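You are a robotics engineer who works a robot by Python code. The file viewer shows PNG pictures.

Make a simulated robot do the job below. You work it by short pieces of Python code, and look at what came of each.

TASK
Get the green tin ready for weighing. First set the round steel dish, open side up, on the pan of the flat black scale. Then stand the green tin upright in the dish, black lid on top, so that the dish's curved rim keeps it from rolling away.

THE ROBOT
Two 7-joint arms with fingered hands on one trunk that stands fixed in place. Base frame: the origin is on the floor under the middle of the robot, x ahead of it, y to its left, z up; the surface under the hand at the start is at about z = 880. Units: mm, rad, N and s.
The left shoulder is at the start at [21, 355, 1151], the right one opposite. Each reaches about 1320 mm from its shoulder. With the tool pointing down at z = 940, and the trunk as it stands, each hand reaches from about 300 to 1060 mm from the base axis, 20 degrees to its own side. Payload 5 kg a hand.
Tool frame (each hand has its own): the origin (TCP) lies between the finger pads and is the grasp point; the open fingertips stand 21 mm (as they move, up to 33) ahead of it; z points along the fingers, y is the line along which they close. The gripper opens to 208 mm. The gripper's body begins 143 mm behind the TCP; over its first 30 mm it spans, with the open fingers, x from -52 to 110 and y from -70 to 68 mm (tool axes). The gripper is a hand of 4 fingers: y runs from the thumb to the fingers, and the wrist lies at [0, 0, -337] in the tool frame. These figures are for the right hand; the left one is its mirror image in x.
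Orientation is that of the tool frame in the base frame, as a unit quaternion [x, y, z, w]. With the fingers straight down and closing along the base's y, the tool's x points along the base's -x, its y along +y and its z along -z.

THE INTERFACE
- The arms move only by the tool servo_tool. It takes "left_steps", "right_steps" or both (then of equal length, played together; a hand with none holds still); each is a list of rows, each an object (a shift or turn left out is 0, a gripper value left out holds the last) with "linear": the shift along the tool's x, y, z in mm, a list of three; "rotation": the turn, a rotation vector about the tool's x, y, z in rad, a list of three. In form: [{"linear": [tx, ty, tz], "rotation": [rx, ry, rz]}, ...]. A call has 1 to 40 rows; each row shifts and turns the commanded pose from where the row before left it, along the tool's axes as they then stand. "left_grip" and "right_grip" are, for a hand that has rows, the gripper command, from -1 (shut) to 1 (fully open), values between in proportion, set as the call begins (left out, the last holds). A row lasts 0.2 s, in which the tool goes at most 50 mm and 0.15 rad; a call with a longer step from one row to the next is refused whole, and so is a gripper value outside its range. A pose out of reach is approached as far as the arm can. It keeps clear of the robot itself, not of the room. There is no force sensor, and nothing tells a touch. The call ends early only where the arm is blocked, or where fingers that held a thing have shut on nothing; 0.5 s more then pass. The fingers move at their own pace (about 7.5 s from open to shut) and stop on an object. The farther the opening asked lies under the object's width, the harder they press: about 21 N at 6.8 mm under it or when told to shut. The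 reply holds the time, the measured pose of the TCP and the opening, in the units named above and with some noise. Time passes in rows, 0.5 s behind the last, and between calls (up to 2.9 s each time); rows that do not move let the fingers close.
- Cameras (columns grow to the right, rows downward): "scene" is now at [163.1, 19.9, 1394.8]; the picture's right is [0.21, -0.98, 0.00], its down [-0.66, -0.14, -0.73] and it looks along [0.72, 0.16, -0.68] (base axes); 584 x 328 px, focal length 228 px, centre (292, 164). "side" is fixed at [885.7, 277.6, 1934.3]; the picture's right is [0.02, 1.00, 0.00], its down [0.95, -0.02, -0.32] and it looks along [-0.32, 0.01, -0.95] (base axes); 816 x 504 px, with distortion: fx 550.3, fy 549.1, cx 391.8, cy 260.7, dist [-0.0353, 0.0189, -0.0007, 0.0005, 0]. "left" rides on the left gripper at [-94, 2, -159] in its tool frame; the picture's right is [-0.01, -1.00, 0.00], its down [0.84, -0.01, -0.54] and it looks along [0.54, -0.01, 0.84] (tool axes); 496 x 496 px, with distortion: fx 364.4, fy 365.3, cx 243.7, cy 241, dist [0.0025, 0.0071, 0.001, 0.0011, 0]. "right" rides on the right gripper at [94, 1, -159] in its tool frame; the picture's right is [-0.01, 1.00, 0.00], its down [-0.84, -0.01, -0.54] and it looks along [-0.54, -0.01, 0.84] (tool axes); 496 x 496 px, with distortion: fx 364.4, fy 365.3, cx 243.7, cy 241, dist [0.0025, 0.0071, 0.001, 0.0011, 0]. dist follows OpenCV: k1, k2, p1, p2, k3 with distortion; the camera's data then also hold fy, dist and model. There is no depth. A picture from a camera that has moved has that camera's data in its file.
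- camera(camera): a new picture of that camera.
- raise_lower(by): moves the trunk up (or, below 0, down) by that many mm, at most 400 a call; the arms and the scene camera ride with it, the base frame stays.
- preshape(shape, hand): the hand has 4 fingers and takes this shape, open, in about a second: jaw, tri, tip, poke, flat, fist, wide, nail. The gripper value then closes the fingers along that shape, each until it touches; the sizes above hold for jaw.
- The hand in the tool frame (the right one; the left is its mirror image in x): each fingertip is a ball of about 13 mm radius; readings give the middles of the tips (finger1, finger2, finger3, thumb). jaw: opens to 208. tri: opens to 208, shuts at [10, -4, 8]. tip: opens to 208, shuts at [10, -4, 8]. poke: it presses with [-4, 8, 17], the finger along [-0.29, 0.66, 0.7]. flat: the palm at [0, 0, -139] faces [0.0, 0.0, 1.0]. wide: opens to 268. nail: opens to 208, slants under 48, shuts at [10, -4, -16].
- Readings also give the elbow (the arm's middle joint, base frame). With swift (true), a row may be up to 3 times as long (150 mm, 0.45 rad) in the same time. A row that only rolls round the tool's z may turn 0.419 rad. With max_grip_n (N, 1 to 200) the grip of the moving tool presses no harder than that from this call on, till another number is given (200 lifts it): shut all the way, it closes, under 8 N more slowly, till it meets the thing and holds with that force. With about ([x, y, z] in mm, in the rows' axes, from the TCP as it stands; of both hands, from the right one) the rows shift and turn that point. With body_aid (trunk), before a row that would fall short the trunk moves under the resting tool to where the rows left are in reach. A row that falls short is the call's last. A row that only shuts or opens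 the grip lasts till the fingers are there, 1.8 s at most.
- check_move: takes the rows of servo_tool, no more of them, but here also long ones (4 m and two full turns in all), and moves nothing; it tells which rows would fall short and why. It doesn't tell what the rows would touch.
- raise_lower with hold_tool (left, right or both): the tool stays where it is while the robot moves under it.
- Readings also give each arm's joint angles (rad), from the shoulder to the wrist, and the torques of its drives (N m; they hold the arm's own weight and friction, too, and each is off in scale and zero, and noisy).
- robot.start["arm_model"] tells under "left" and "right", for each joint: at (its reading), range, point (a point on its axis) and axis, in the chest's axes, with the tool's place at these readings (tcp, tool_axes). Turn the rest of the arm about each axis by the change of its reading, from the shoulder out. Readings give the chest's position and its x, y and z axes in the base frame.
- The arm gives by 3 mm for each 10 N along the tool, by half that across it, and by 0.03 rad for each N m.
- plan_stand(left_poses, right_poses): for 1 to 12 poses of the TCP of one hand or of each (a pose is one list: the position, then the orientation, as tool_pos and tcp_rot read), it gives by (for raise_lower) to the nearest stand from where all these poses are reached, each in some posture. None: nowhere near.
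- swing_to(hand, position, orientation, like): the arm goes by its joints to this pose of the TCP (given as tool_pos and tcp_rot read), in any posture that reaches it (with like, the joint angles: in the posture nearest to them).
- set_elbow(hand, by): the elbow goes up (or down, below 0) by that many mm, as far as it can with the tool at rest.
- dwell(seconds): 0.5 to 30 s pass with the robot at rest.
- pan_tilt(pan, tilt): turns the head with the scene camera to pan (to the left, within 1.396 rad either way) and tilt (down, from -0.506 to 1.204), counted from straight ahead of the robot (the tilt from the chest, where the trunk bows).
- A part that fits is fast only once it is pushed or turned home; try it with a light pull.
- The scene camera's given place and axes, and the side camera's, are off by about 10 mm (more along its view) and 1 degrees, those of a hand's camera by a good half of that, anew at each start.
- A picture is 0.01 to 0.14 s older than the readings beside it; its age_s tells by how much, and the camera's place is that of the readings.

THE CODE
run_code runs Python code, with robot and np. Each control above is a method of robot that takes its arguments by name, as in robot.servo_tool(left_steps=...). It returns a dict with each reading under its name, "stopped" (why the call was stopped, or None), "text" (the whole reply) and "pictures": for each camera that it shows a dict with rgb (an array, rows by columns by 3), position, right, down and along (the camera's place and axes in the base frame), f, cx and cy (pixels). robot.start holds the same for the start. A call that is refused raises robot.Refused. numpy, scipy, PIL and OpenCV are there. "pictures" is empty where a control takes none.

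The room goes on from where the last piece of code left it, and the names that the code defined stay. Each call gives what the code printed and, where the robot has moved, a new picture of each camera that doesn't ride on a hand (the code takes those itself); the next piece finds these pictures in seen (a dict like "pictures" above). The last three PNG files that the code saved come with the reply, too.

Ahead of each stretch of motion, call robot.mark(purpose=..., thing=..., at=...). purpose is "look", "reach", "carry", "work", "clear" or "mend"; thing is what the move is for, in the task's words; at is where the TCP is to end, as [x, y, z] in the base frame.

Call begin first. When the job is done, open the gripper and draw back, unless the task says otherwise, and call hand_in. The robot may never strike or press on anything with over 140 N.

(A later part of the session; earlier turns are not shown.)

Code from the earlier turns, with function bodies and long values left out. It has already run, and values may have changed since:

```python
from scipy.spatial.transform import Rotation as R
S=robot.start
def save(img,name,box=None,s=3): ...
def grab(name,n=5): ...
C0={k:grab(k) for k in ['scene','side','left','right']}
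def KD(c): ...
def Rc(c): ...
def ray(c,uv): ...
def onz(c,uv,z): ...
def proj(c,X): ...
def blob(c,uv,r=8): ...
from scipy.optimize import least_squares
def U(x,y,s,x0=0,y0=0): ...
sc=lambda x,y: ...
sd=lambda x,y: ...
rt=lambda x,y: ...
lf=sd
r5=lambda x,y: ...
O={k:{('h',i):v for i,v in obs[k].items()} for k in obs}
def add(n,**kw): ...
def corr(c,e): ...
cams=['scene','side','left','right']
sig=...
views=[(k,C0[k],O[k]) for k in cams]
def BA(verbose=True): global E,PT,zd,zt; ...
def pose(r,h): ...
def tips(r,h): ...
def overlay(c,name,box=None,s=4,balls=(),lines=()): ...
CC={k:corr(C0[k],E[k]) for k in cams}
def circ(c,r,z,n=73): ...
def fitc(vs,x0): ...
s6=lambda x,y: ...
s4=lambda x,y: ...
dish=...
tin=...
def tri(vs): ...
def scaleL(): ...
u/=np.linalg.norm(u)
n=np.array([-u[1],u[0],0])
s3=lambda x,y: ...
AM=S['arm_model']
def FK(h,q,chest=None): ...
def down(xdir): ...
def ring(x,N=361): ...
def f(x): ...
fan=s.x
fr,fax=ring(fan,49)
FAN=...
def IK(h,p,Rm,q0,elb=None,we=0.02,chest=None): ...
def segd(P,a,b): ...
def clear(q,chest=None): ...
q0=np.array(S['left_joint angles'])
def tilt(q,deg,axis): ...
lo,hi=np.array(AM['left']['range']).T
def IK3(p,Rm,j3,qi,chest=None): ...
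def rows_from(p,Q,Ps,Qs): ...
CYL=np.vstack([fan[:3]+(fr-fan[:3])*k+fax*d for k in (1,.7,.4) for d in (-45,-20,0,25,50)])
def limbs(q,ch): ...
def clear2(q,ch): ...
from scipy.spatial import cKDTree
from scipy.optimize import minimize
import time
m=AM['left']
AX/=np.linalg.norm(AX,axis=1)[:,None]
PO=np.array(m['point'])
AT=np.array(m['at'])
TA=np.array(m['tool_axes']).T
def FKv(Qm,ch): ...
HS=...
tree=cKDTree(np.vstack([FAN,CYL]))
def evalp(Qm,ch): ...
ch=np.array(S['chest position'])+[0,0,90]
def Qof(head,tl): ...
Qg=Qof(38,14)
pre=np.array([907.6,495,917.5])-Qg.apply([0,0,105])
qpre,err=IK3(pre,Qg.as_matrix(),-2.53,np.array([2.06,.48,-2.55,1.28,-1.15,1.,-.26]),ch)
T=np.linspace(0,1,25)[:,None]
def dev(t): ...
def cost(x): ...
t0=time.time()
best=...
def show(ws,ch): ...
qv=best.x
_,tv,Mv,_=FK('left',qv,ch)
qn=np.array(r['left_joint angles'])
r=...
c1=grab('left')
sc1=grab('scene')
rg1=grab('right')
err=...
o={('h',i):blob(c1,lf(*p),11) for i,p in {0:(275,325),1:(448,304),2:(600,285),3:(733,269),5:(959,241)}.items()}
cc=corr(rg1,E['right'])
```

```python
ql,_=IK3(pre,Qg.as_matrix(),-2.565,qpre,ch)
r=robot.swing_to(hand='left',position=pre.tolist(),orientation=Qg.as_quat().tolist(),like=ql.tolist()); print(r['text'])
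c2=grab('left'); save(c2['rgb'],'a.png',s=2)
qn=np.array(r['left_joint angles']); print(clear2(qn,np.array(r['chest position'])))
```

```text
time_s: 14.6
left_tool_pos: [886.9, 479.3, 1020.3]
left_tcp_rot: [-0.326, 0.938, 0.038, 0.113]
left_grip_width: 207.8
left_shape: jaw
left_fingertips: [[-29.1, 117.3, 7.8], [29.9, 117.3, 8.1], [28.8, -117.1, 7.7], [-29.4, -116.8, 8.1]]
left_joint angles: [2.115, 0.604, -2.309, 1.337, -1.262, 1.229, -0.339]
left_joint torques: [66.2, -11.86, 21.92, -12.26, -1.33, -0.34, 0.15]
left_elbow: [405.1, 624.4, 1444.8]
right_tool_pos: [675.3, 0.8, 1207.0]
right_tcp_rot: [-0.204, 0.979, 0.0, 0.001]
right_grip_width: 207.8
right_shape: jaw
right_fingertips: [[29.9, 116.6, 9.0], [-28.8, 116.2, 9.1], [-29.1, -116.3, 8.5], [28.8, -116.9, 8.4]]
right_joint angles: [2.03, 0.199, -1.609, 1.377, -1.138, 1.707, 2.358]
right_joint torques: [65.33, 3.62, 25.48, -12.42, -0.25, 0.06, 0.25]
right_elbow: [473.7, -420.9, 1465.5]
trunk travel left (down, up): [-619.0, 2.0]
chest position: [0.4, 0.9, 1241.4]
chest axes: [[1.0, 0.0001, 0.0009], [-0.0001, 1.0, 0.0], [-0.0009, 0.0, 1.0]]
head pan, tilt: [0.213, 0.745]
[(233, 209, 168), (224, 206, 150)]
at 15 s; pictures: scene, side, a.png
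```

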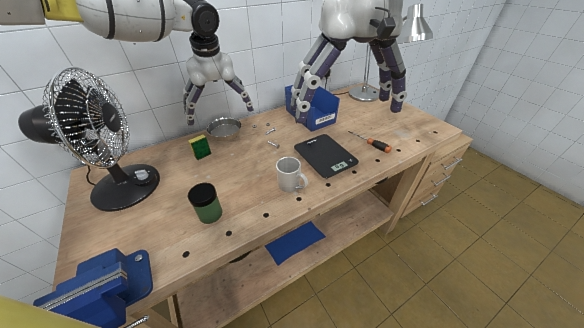

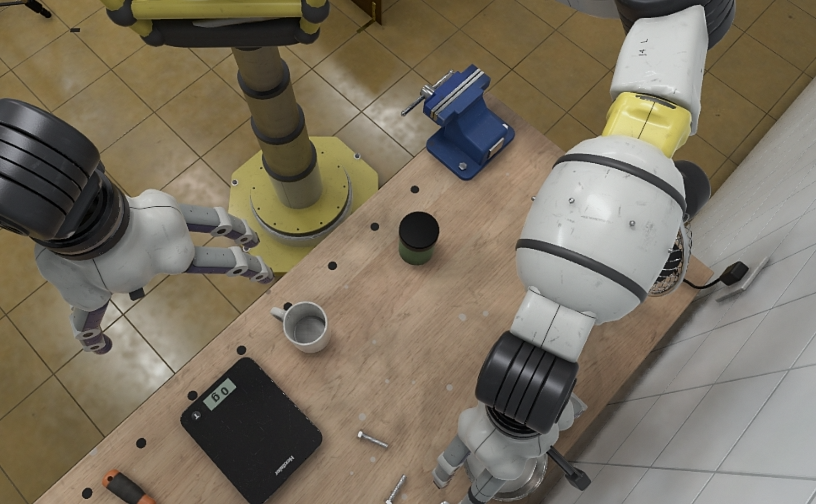

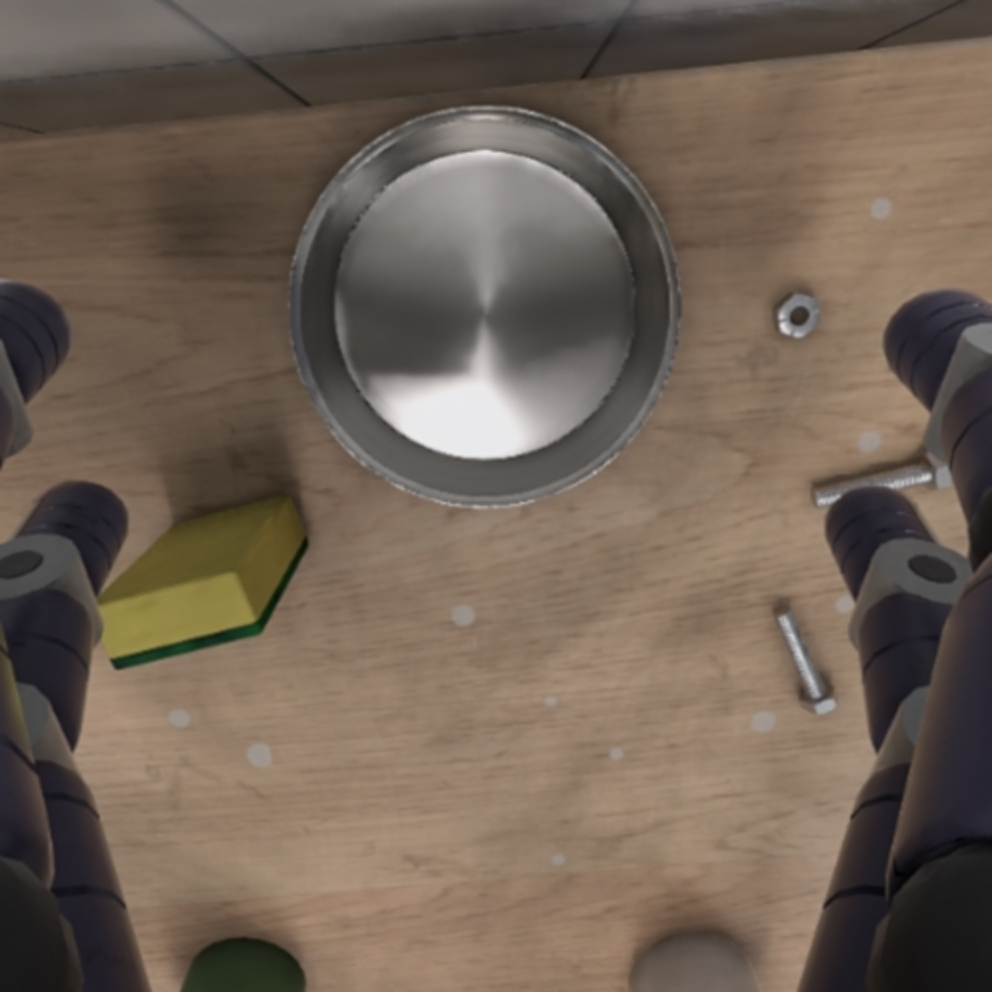

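```python
o={('t',k):lf(*p) for k,p in dict(A=(463,615),B=(763,721),C=(259,755),D=(179,718),F=(616,753),H=(869,441)).items()}
cc=corr(c2,E['left'])
for k in 'ABCDEFGHI': print(k,proj(cc,PT['t',k])[0]*2+.5)
sd2=grab('side'); sc2=grab('scene')
s_,a_,e_,b_,w_=limbs(qn,np.array(r['chest position'])); d=(b_-w_)/np.linalg.norm(b_-w_)
Bs=[(w_+d*k,rr) for k,rr in [(0,50),(150,75),(200,75),(320,40),(400,45)]]
overlay(corr(sd2,E['side']),'a.png',(400,0,816,504),2,Bs)
overlay(corr(sc2,E['scene']),'b.png',(0,0,300,220),4,Bs)
overlay(cc,'c.png',(0,120,496,300),4,[(t,13) for t in tips(r,'left')])
```

```text
A [463.88 612.84]
B [764.46 717.9 ]
C [263.46 752.5 ]
D [183.32 715.96]
E [ 509.65 1006.92]
F [559.85 855.76]
G [618.08 749.92]
H [846.72 601.2 ]
I [930.48 612.28]
at 15 s; pictures: a.png, b.png, c.png
```

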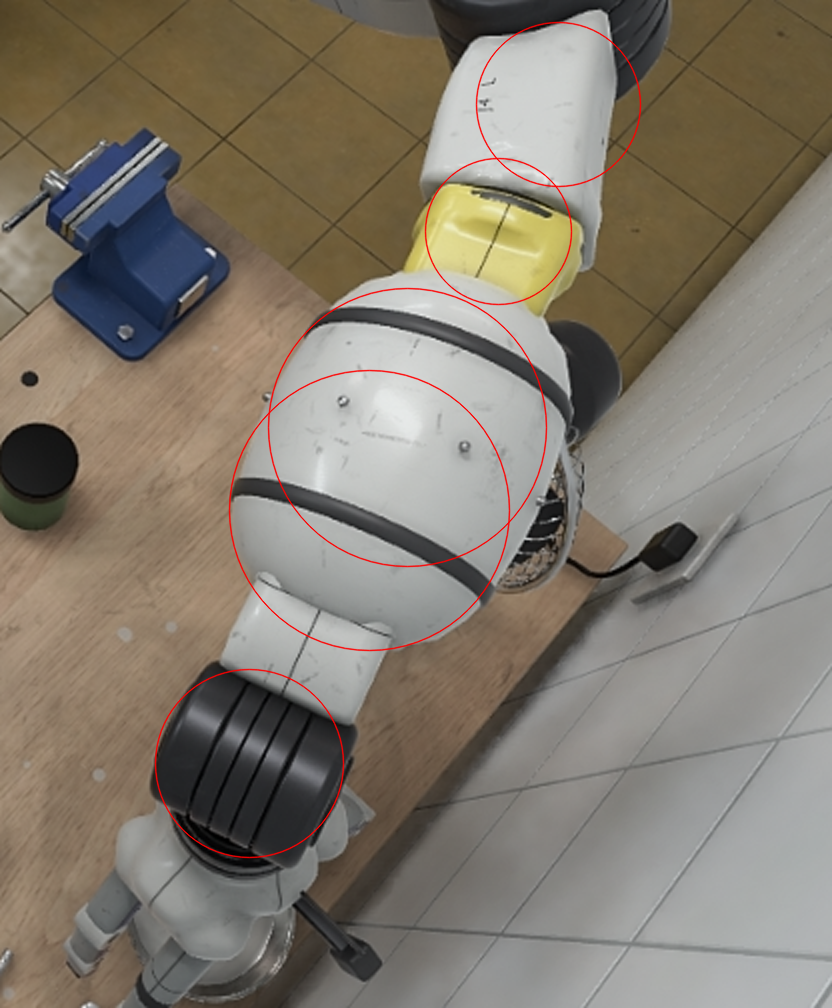

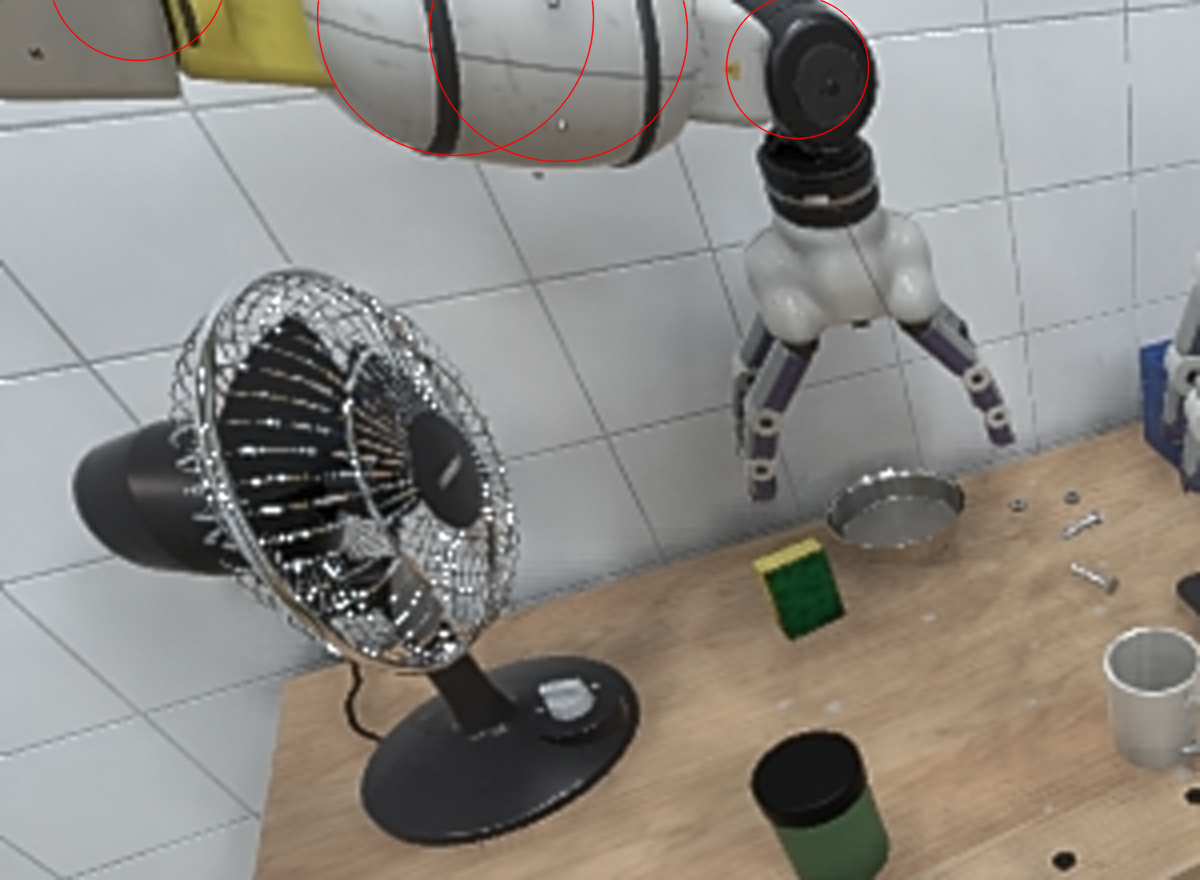

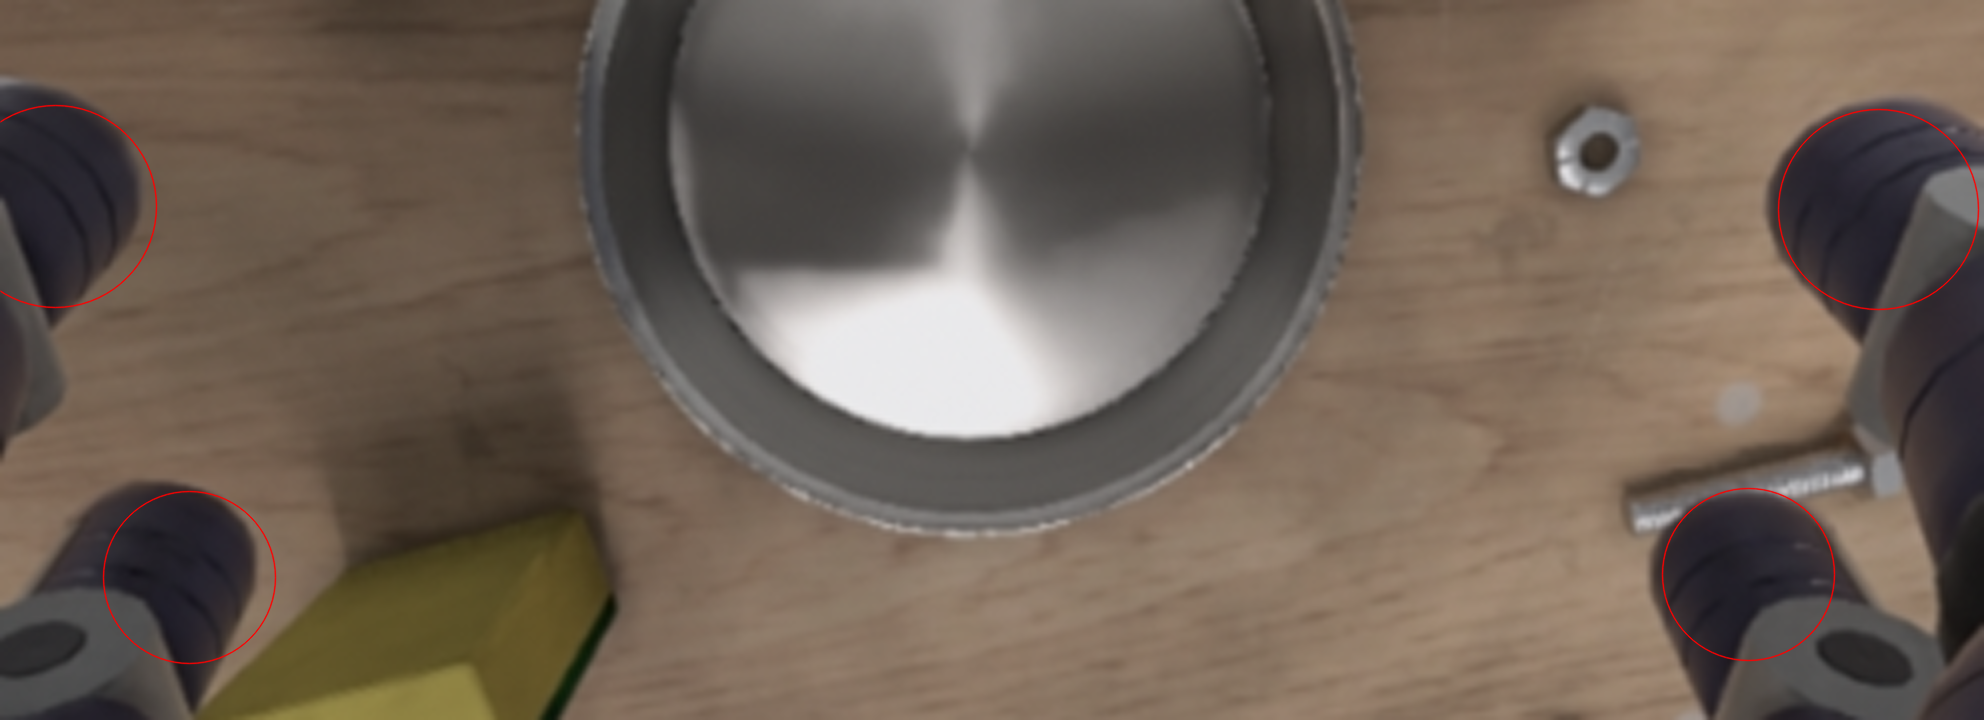

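```python
o={('t',k):lf(*p) for k,p in dict(A=(463,615),B=(763,721),C=(259,755),D=(179,718),G=(616,753),F=(558,859),H=(845,604)).items()}
o['f','dc']=lf(485,316); O['side']['f','dc']=s6(431,750)
o['f','sp']=lf(235,573); O['side']['f','sp']=s6(508,305)
views.append(('left',c2,o))
l4=lambda x,y:U(x,y,4,0,120)
sil=[('left',c2,tips(r,'left')[i],l4(*p)) for i,ps in {0:[(139,190),(115,125),(60,88)],1:[(255,565),(228,505),(160,482)],3:[(1768,205),(1810,132),(1895,98)],2:[(1651,570),(1680,512),(1745,490)]}.items() for p in ps]
sil+=[('right',C0['right'],tips(S,'right')[i],rt(*p)) for i,ps in {3:[(1043,352),(1025,310)],2:[(1112,540),(1095,508),(1060,497)],0:[(1901,325),(1920,287),(1962,272)],1:[(1841,525),(1858,494),(1892,484)]}.items() for p in ps]
def BA():
    global E,PT,zt,zd,VC
    names=sorted({n_ for _,_,o in views for n_ in o},key=str); X0=[]
    for n_ in names:
        for k,c,o in views:
            if n_ in o: X0.append(PT.get(n_,onz(c,o[n_],880)[0])); break
    nv=len(views); off=26+6*nv; sv=np.array([.7,.7,.7,.0015,.0015,.0015])
    def un(x): return {k:x[6*i:6*i+6]*sig[k] for i,k in enumerate(cams)},x[24],x[25],{n_:x[off+3*i:off+3+3*i] for i,n_ in enumerate(names)},x[26:off].reshape(-1,6)*sv
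    def f(x):
        E,zt,zd,PT,V=un(x); r=list(x[:24])+[(zt-880)/4]+list(x[26:off])
        for n_ in names:
            if n_[0] in 'ht': r.append((PT[n_][2]-zt)/.2)
            if n_[0]=='d': r.append((PT[n_][2]-zd)/.2)
        for i in range(1,9): r+=list((PT['h',i-1]+PT['h',i+1]-2*PT['h',i])[:2]/.1)
        for (k,c,o),v in zip(views,V):
            cc=corr(c,E[k]+v); ns=list(o); p=proj(cc,[PT[n_] for n_ in ns]); w=np.array([{'h':.25}.get(n_[0],.5) for n_ in ns])
            r+=list(((p-np.array([o[n_] for n_ in ns]))/w[:,None]).ravel())
        for k,c,X,uv in sil:
            cc=corr(c,E[k]); r.append((np.linalg.norm(np.cross(X-cc['position'],ray(cc,uv)[0]))-13)/1.0)
        return np.array(r)
    s=least_squares(f,np.r_[np.zeros(24),880,897,np.zeros(6*nv),np.ravel(X0)])
    E,zt,zd,PT,V=un(s.x); sd_=np.sqrt(np.diag(np.linalg.inv(s.jac.T@s.jac)))
    VC=[corr(c,E[k]+v) for (k,c,o),v in zip(views,V)]
    print('cost',s.cost,len(s.fun),'zt',zt,sd_[24],'zd',zd,'pt sd',sd_[off:off+3],'sil',s.fun[-len(sil):])
    for k in cams: print(k,E[k][:3],np.degrees(E[k][3:]))
BA()
print(PT['f','dc'],PT['f','sp'],np.linalg.norm(PT['h',0]-PT['h',9])/9)
CC=dict(zip(cams,VC[:4])); cL=VC[-1]
dish=fitc([(CC['side'],[s6(*p) for p in [(440,485),(195,740),(706,780),(460,1030),(265,560),(630,585),(640,945),(270,945)]]),
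 (CC['scene'],[sc(*p) for p in [(249,222),(508,188),(380,138),(360,268),(300,160),(460,148),(450,245)]]),
 (cL,[l4(577,130),l4(1362,130),l4(970,538),l4(1200,467),l4(740,460),lf(485,105)])],dish)
tin=fitc([(CC['side'],[s4(*p) for p in [(1315,526),(1238,600),(1397,600),(1316,676),(1260,549),(1372,548)]]),
 (CC['scene'],[sc(*p) for p in [(79,655),(220,561),(140,581),(293,612),(160,708),(250,675)]]),
 (CC['left'],[lf(*p) for p in [(757,60),(835,149),(930,100),(977,20),(775,122)]]),
 (VC[4],[lf(*p) for p in [(523,180),(452,261),(455,106),(386,185)]])],tin)
overlay(cL,'a.png',(100,20,400,300),4,lines=[circ(dish,dish[3],dish[2]),circ(dish,64,PT['f','dc'][2])])
overlay(corr(sc2,E['scene']),'b.png',(0,0,300,220),4,lines=[FAN[i*49:(i+1)*49] for i in range(8)])
print(onz(cL,[lf(300,105),lf(900,45)],zt)@n, tri([(cL,lf(243,58)),(CC['side'],s3(681,1029))]))
```

```text
cost 26.26593813318043 332 zt 879.0891278982521 0.946194867482868 zd 896.8579550090094 pt sd [1.06 0.94 1.1 ] sil [ 0.08  0.78  0.59 -0.25  0.36  0.2   0.26 -0.29 -0.52  0.62  0.39 -0.36 -0.56  0.4  -0.53 -0.25  0.1  -0.44  0.52 -0.16 -0.97 -0.77 -0.58]
scene [8.18 9.61 5.23] [-0.48 -0.77 -0.23]
side [0.51 3.18 2.97] [ 0.18  0.96 -0.21]
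left [ 1.8   1.2  -8.39] [-0.22  0.25  0.29]
right [ 0.05 -0.9   4.43] [0.23 0.36 0.26]
[905.9  491.48 896.94] [783.35 510.17 963.89] 119.97594332177927
[905.48 491.06 920.49  75.12] rms 0.6164110696641483
[504.19 354.63 981.15  37.54] rms 0.42449260340763645
[1080.12 1080.13] (array([ 921.35,  482.17, 1354.86]), [np.float64(64.0), np.float64(22.4)])
at 15 s; pictures: a.png, b.png
```

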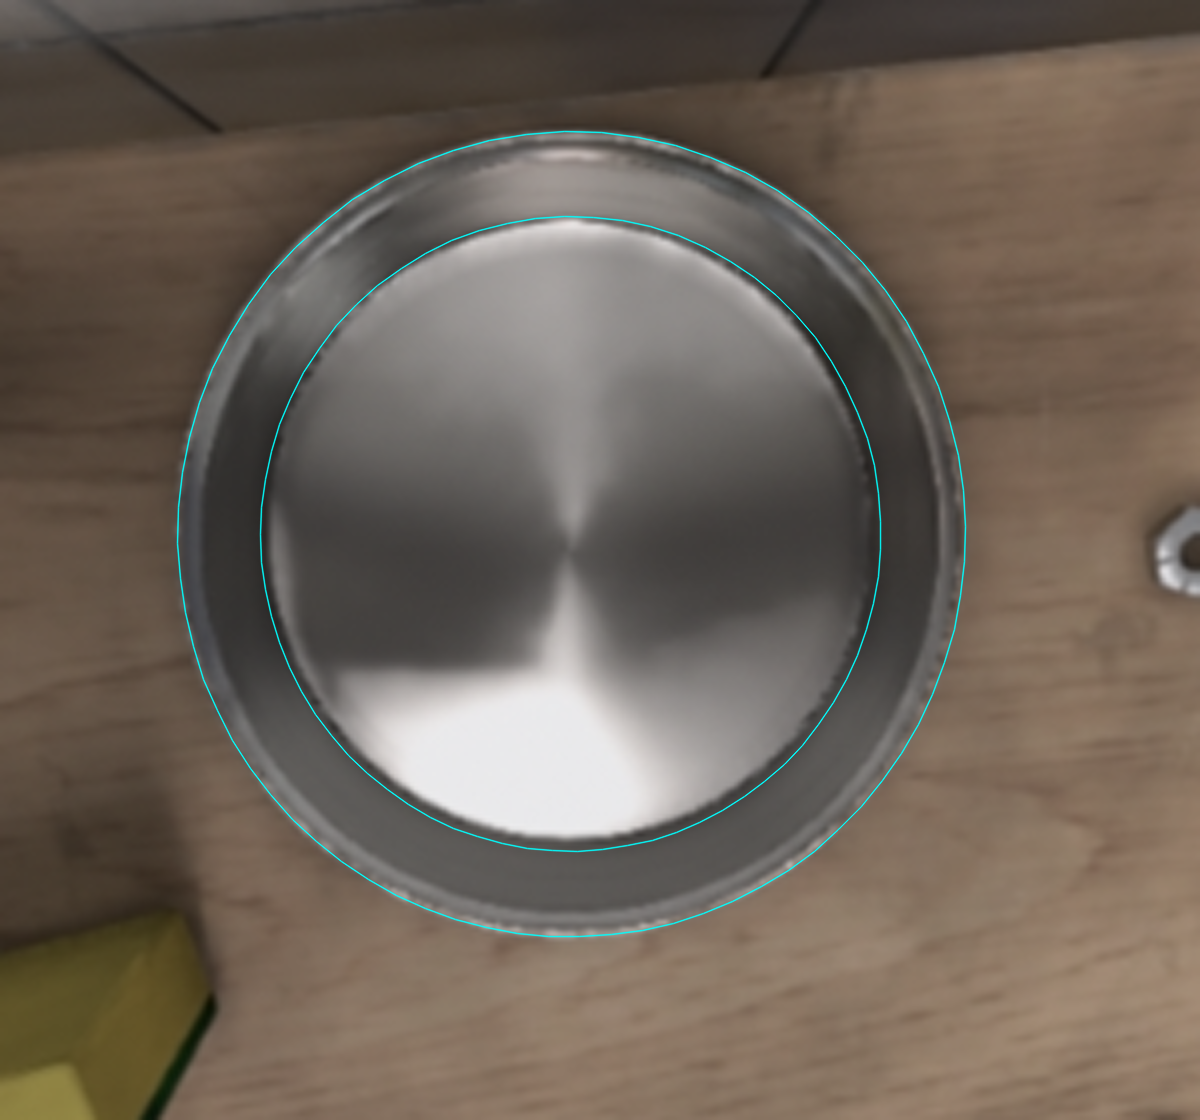

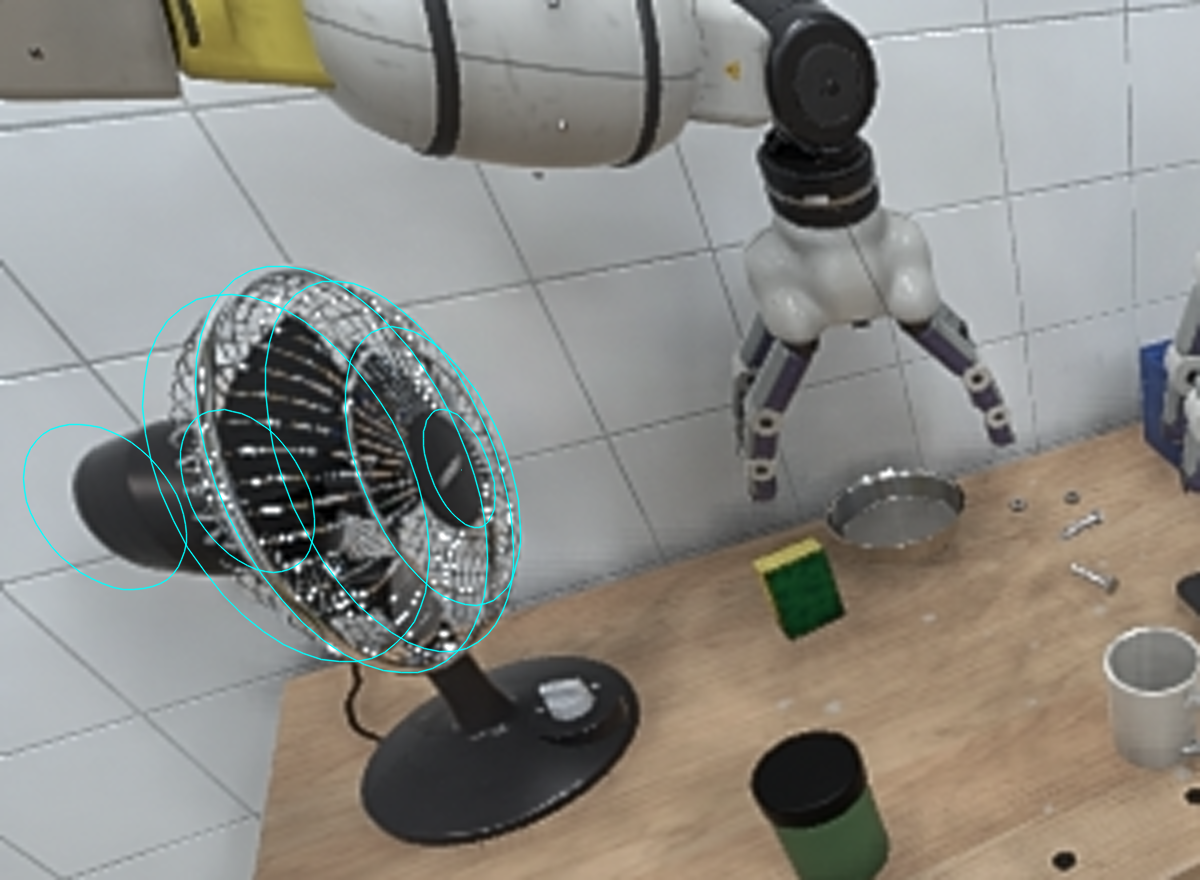

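```python
def brief(r,h='left'):
    print('t',r['time_s'],'stop',r['stopped'],'pos',r[h+'_tool_pos'],'w',r[h+'_grip_width'],'q',r[h+'_joint angles'],'elb',r[h+'_elbow'],'chest',r['chest position'][2],'fan',clear2(np.array(r['left_joint angles']),np.array(r['chest position'])))
    print('  tips',r[h+'_fingertips'],'tq',r[h+'_joint torques'])
def ease(N): t=np.linspace(0,1,N+1)[1:]; return t*t*(3-2*t)
def line(r,h,p2,Q2,N):
    p,Q=pose(r,h); dv=(Q2*Q.inv()).as_rotvec()
    return rows_from(p,Q,[p+(np.array(p2)-p)*t for t in ease(N)],[R.from_rotvec(dv*t)*Q for t in ease(N)])
gv=lambda w:w/104-1
zax=Qg.apply([0,0,1]); G=np.array([905.5,491.2,916.])-zax*6
robot.mark(purpose='reach',thing='round steel dish',at=G.round().tolist())
r=robot.set_elbow(hand='left',by=45); brief(r)
r=robot.servo_tool(left_steps=line(r,'left',G-zax*52,Qg,11),left_grip=gv(172),right_steps=line(r,'right',[580,-280,1207],pose(r,'right')[1],11)); brief(r); print(r['right_tool_pos'],r['right_elbow'])
c3=grab('left'); overlay(corr(c3,E['left']),'a.png',None,2,[(t,13) for t in tips(r,'left')],[circ(dish,dish[3],dish[2])]);
```

```text
t 15.6 stop None pos [886.9, 478.8, 1020.2] w 207.8 q [2.217, 0.508, -2.538, 1.344, -1.077, 1.094, -0.393] elb [401.7, 584.9, 1492.0] chest 1242.7 fan [(281, 258, 207), (279, 258, 186)]
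  tips [[-29.1, 117.3, 7.8], [29.9, 117.3, 8.1], [28.8, -117.1, 7.7], [-29.4, -116.8, 8.1]] tq [64.56, -11.85, 16.65, -15.83, -1.52, -0.24, 0.21]
t 18.2 stop None pos [895.0, 483.6, 971.1] w 170.5 q [1.997, 0.641, -2.196, 1.332, -1.386, 1.244, -0.311] elb [416.7, 637.6, 1398.8] chest 1241.5 fan [(189, 162, 118), (175, 156, 101)]
  tips [[-29.8, 98.0, 8.6], [29.0, 98.3, 8.2], [28.9, -98.6, 9.0], [-29.3, -98.8, 9.6]] tq [67.7, -9.9, 23.32, -9.26, -1.41, -0.45, 0.1]
[578.8, -280.3, 1206.7] [362.5, -686.1, 1432.1]
at 18 s; pictures: scene, side, a.png
```

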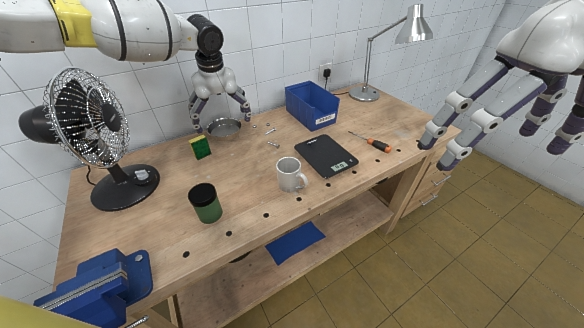

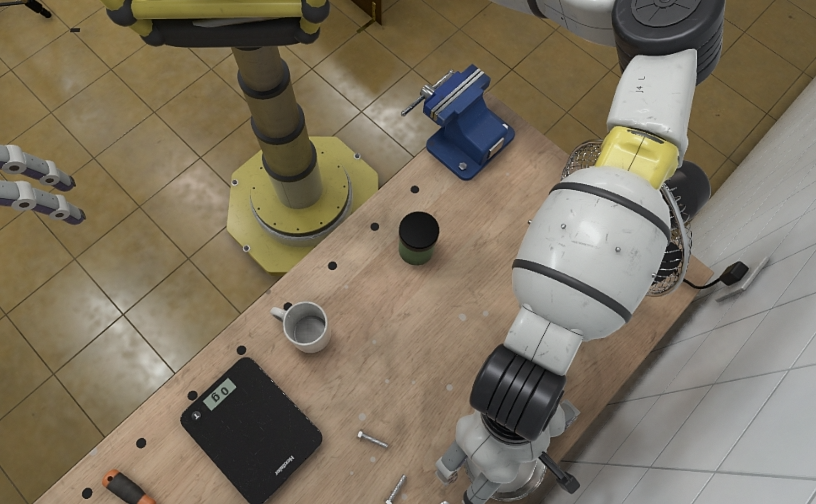

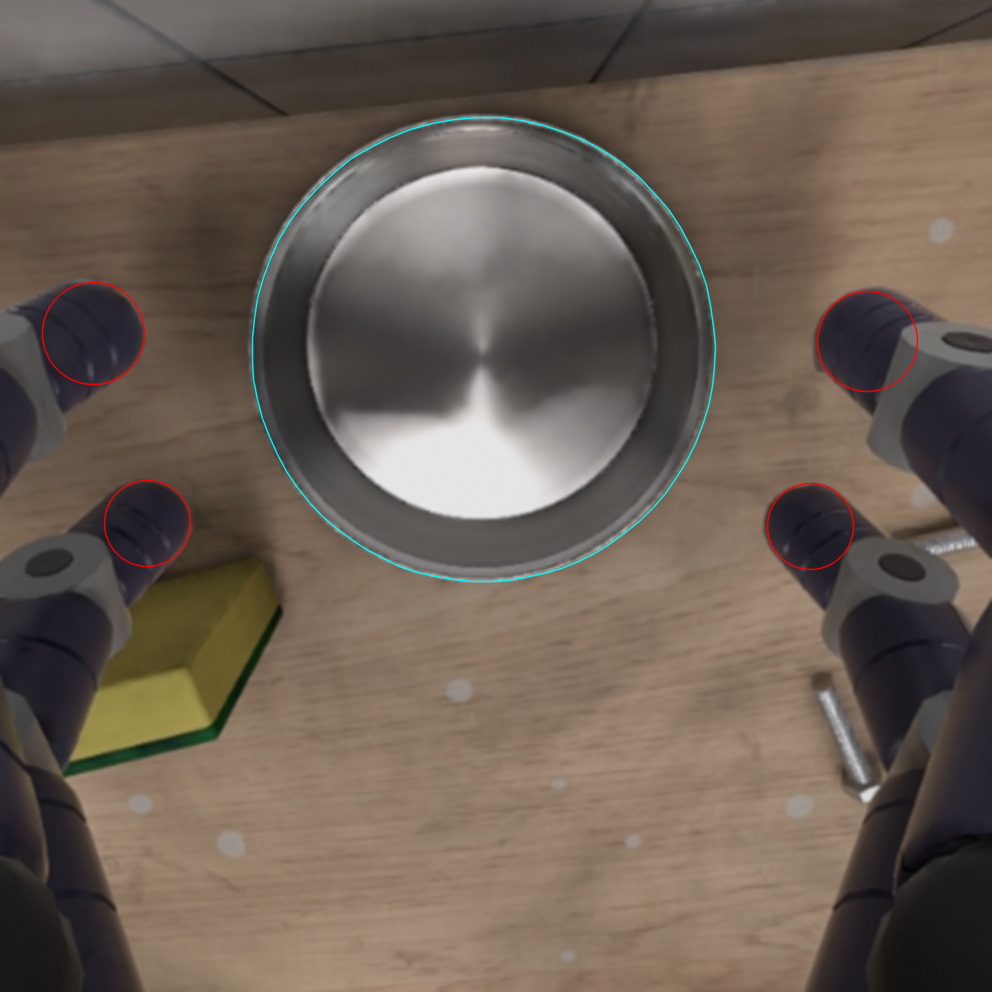

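```python
print(r['right_joint angles'])
sd3=grab('side'); sc3=grab('scene'); qn=np.array(r['left_joint angles']); ch=np.array(r['chest position'])
def forearm(q,ch,prof):
    s_,a_,e_,b_,w_=limbs(q,ch); d=(b_-w_)/np.linalg.norm(b_-w_); e1=np.cross(d,[0,0,1]);e1/=np.linalg.norm(e1);e2=np.cross(d,e1); a=np.linspace(0,2*np.pi,49)
    return [w_+d*k+(e_-b_)*of+rr*(np.outer(np.cos(a),e1)+np.outer(np.sin(a),e2)) for k,rr,of in prof]
prof=[(100,52,0),(130,72,0),(155,76,0),(180,78,0),(205,76,0),(235,72,0),(265,55,0),(300,52,.2),(330,58,.4),(380,62,.6),(420,62,.8),(470,65,1)]
overlay(corr(sd3,E['side']),'a.png',(450,0,780,450),3,lines=forearm(qn,ch,prof))
overlay(corr(sc3,E['scene']),'b.png',(0,0,270,170),5,lines=forearm(qn,ch,prof))
fr2=ring(fan,145)[0]
FD=np.vstack([fan[:3]+(fr2-fan[:3])*k+fax*d for k,d in [(1.01,-5),(1.01,3),(.98,12),(.95,19),(.92,25),(.85,33),(.78,40),(.7,45),(.5,50),(.95,-20),(.9,-30)]])
tF=cKDTree(FD); tC=cKDTree(np.vstack([fan[:3]+(fr2-fan[:3])*k+fax*d for k in (1,) for d in np.arange(-35,46,5)]))
def gap(q):
    F=np.vstack(forearm(q,ch,prof)); return round(tF.query(F)[0].min()),round(tC.query(F)[0].min())
print('now',gap(qn))
for hd,tl in [(38,14),(44,14),(44,18)]:
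  Q=Qof(hd,tl)
  for j3 in [-2.54,-2.4,-2.3,-2.2,-2.1]:
    q,_=IK3(np.array([905.5,491.2,913]),Q.as_matrix(),j3,qn,ch); print(hd,tl,j3,FK('left',q,ch)[0][3],gap(q),clear2(q,ch))
```

```text
[2.08, 0.773, -1.592, 1.876, -1.115, 1.772, 2.306]
now (57, 47)
38 14 -2.54 [ 434.91  582.3  1434.03] (86, 69) [(218, 193, 146), (217, 193, 123)]
38 14 -2.4 [ 432.34  606.73 1407.46] (60, 43) [(190, 165, 120), (186, 165, 98)]
38 14 -2.3 [ 430.83  621.1  1387.73] (42, 25) [(173, 146, 101), (164, 144, 81)]
38 14 -2.2 [ 429.55  633.1  1367.67] (24, 8) [(157, 129, 83), (144, 125, 64)]
38 14 -2.1 [ 428.51  642.94 1347.47] (6, 4) [(141, 114, 65), (125, 105, 48)]
44 14 -2.54 [ 439.52  574.76 1432.74] (90, 71) [(216, 192, 151), (216, 191, 128)]
44 14 -2.4 [ 437.16  599.19 1406.62] (64, 45) [(188, 163, 124), (185, 163, 102)]
44 14 -2.3 [ 435.76  613.61 1387.14] (45, 27) [(169, 144, 105), (163, 143, 84)]
44 14 -2.2 [ 434.58  625.7  1367.27] (25, 10) [(153, 126, 87), (142, 124, 67)]
44 14 -2.1 [ 433.61  635.62 1347.21] (7, 2) [(137, 110, 68), (122, 105, 50)]
44 18 -2.54 [ 435.85  576.68 1438.47] (93, 75) [(222, 198, 153), (222, 197, 129)]
44 18 -2.4 [ 433.59  602.44 1410.74] (66, 47) [(193, 168, 125), (190, 168, 103)]
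44 18 -2.3 [ 432.22  617.55 1390.16] (46, 28) [(174, 148, 105), (166, 147, 84)]
44 18 -2.2 [ 431.05  630.14 1369.26] (26, 10) [(157, 130, 86), (145, 126, 66)]
44 18 -2.1 [ 430.05  640.44 1348.24] (6, 3) [(140, 114, 67), (125, 106, 48)]
at 18 s; pictures: a.png, b.png
```

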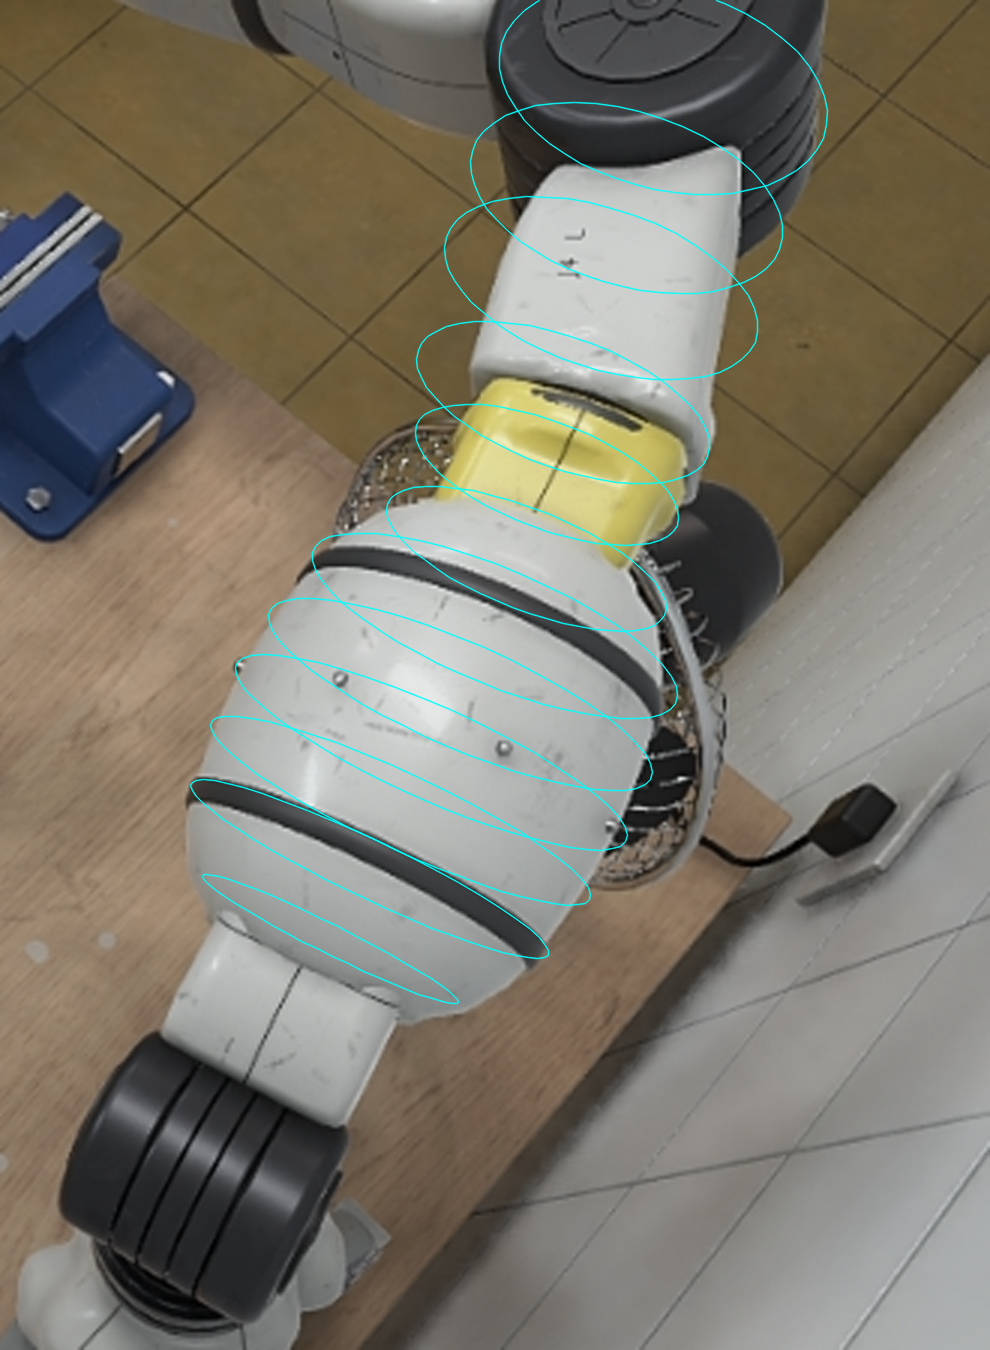

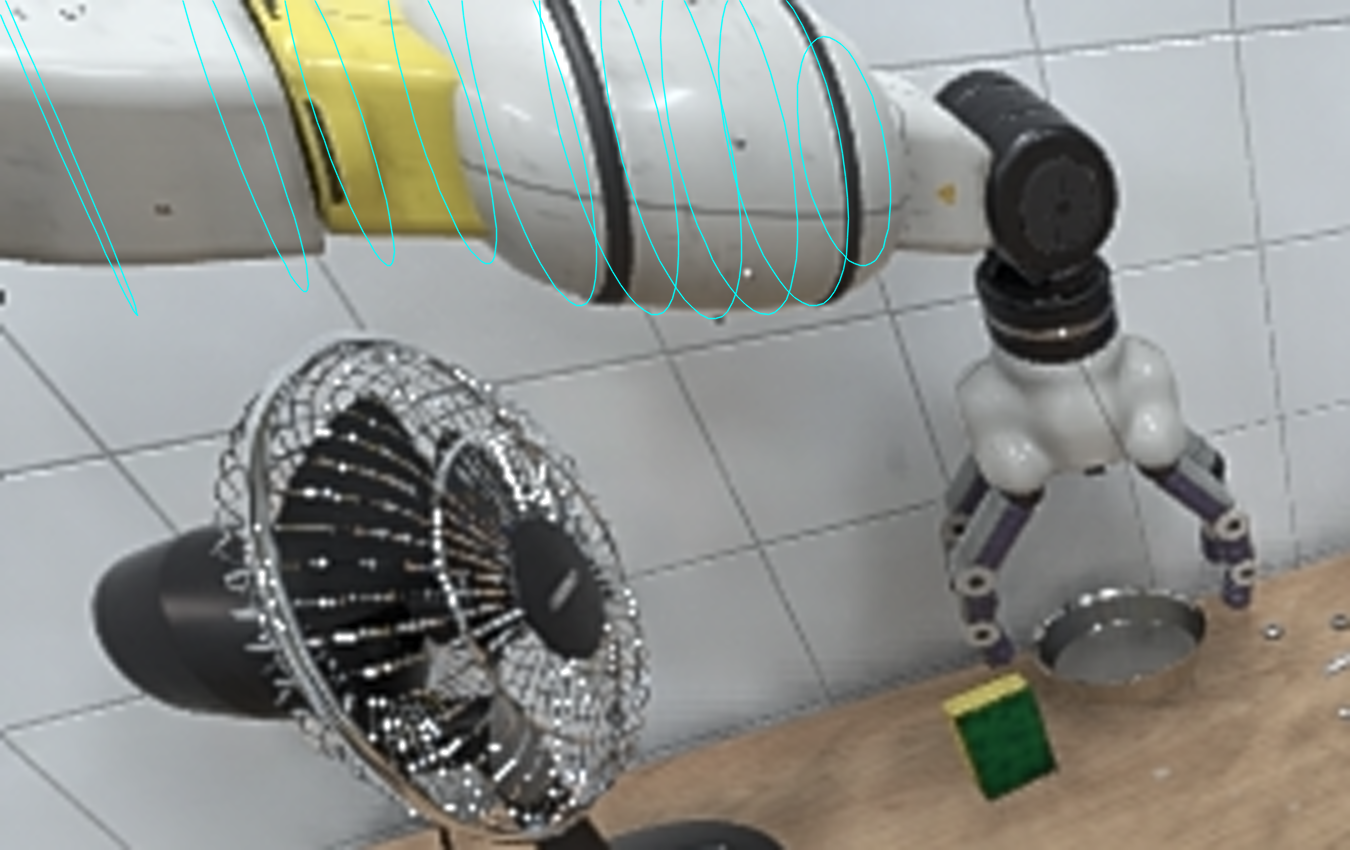

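```python
G=np.array([905.3,491.4,917.])+zax*4
robot.mark(purpose='reach',thing='round steel dish',at=G.round().tolist())
r=robot.set_elbow(hand='left',by=70); brief(r)
r=robot.servo_tool(left_steps=line(r,'left',G,Qg,5)); brief(r); print(gap(np.array(r['left_joint angles'])), tips(r,'left'))
c4=grab('left'); overlay(corr(c4,E['left']),'a.png',None,2,[(t,13) for t in tips(r,'left')],[circ(dish,dish[3],dish[2])]);
```

```text
t 19.5 stop None pos [895.1, 484.0, 970.6] w 170.5 q [2.155, 0.503, -2.545, 1.332, -1.105, 1.045, -0.384] elb [413.6, 586.6, 1469.3] chest 1241.8 fan [(254, 229, 179), (253, 229, 157)]
  tips [[-29.8, 98.0, 8.6], [29.0, 98.3, 8.2], [28.9, -98.6, 9.0], [-29.3, -98.8, 9.6]] tq [66.58, -11.5, 18.32, -15.04, -1.38, -0.43, 0.21]
t 20.9 stop None pos [908.6, 490.8, 914.2] w 170.5 q [1.967, 0.597, -2.299, 1.292, -1.34, 1.133, -0.328] elb [432.7, 618.2, 1389.4] chest 1241.6 fan [(172, 146, 102), (164, 144, 82)]
  tips [[-29.8, 98.0, 8.6], [29.0, 98.3, 8.2], [28.9, -98.6, 9.0], [-29.3, -98.8, 9.6]] tq [68.08, -8.72, 21.3, -10.85, -1.46, -0.39, 0.21]
(43, 25) [[872.9  587.19 913.36]
 [827.58 552.37 899.51]
 [948.7  397.13 898.18]
 [993.53 431.7  911.7 ]]
at 21 s; pictures: scene, side, a.png
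```

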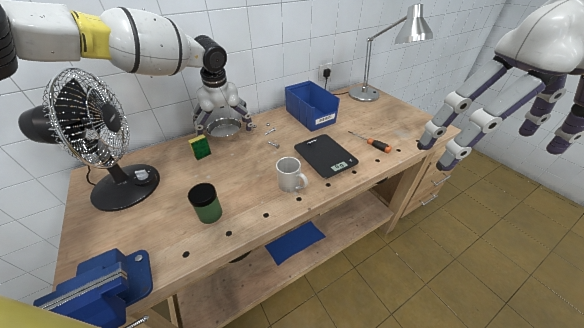

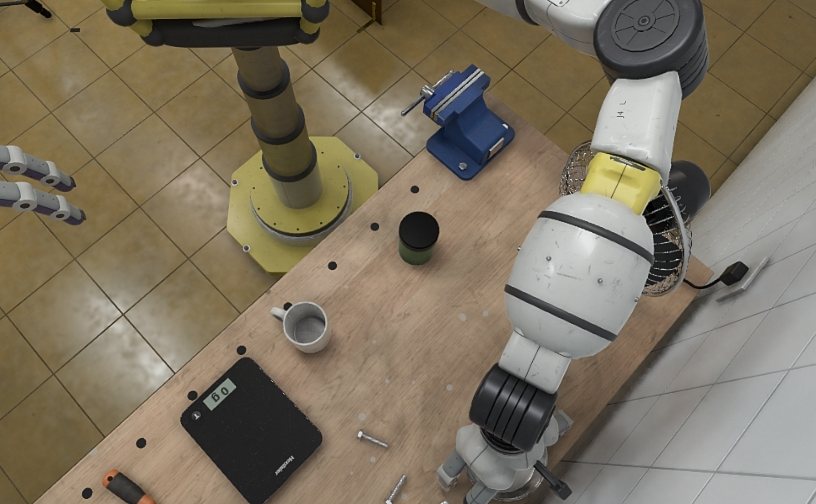

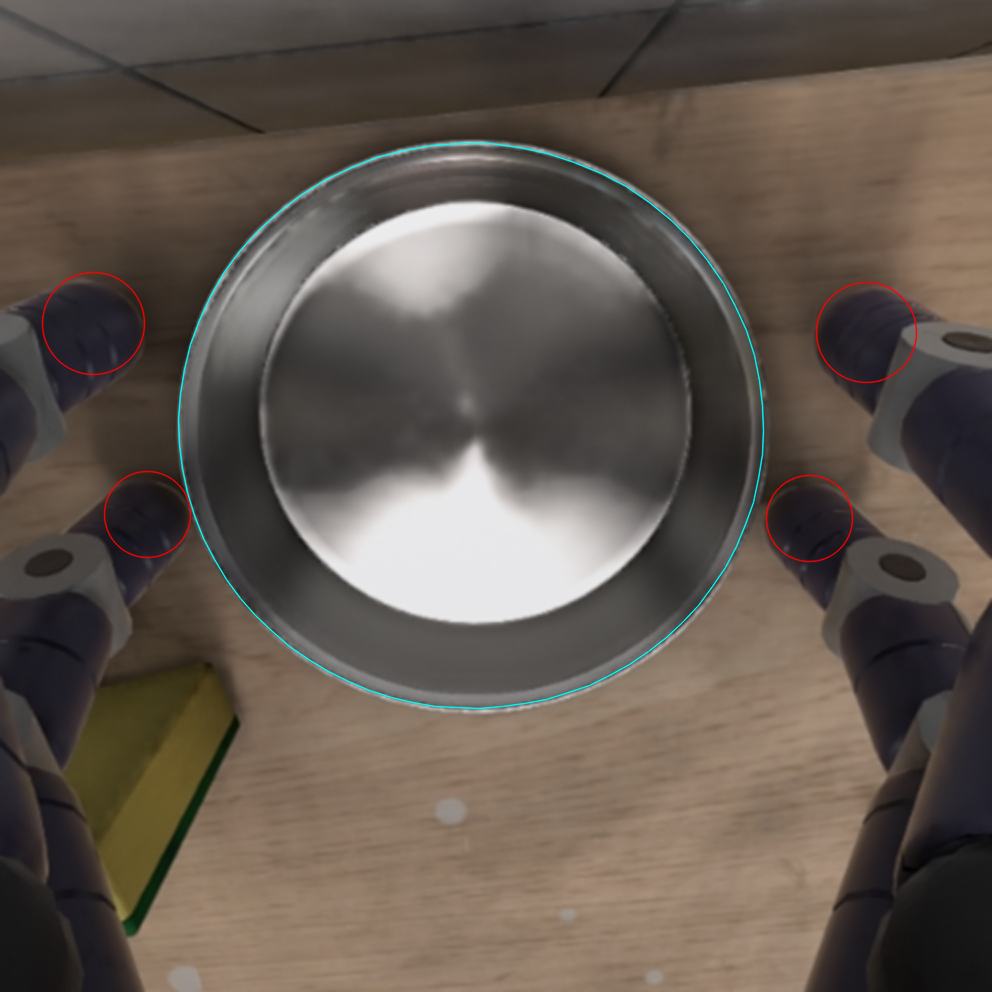

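```python
r=robot.servo_tool(left_steps=[{}],left_grip=-1,max_grip_n=14); brief(r); print(gap(np.array(r['left_joint angles'])), tips(r,'left'))
c5=grab('left'); overlay(corr(c5,E['left']),'a.png',None,2,[(t,13) for t in tips(r,'left')],[circ(dish,dish[3],dish[2])]);
Sx=onz(CC['right'],[r5(*p) for p in [(150,330),(670,132),(780,175),(1012,770),(975,838),(530,968),(452,940),(110,420),(234,413)]],zd); print(Sx@n,Sx@u,[(PT['d',i]@n,PT['d',i]@u) for i in range(4)])
```

```text
t 23.4 stop None pos [908.3, 490.9, 913.8] w 124.2 q [1.969, 0.599, -2.3, 1.293, -1.34, 1.129, -0.326] elb [430.6, 621.5, 1386.9] chest 1241.5 fan [(173, 146, 102), (164, 144, 82)]
  tips [[-29.7, 76.3, 8.0], [28.4, 74.3, 7.7], [29.0, -69.6, 7.4], [-29.1, -77.0, 8.9]] tq [69.72, -9.51, 21.7, -11.35, -1.35, -0.47, 0.16]
(43, 25) [[885.73 570.01 913.46]
 [842.38 533.81 899.67]
 [930.21 419.82 899.39]
 [979.56 448.78 911.99]]
[530.1  529.56 547.47 729.39 749.14 749.86 731.33 547.29 556.33] [621.48 492.59 473.85 474.19 490.57 625.46 641.57 642.48 614.34] [(np.float64(543.1521686830041), np.float64(588.7588116452991)), (np.float64(542.8144747669131), np.float64(529.01805924594)), (np.float64(567.2275184435513), np.float64(529.1009583028666)), (np.float64(567.3101427084487), np.float64(589.0471748836028))]
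at 23 s; pictures: scene, side, a.png
```

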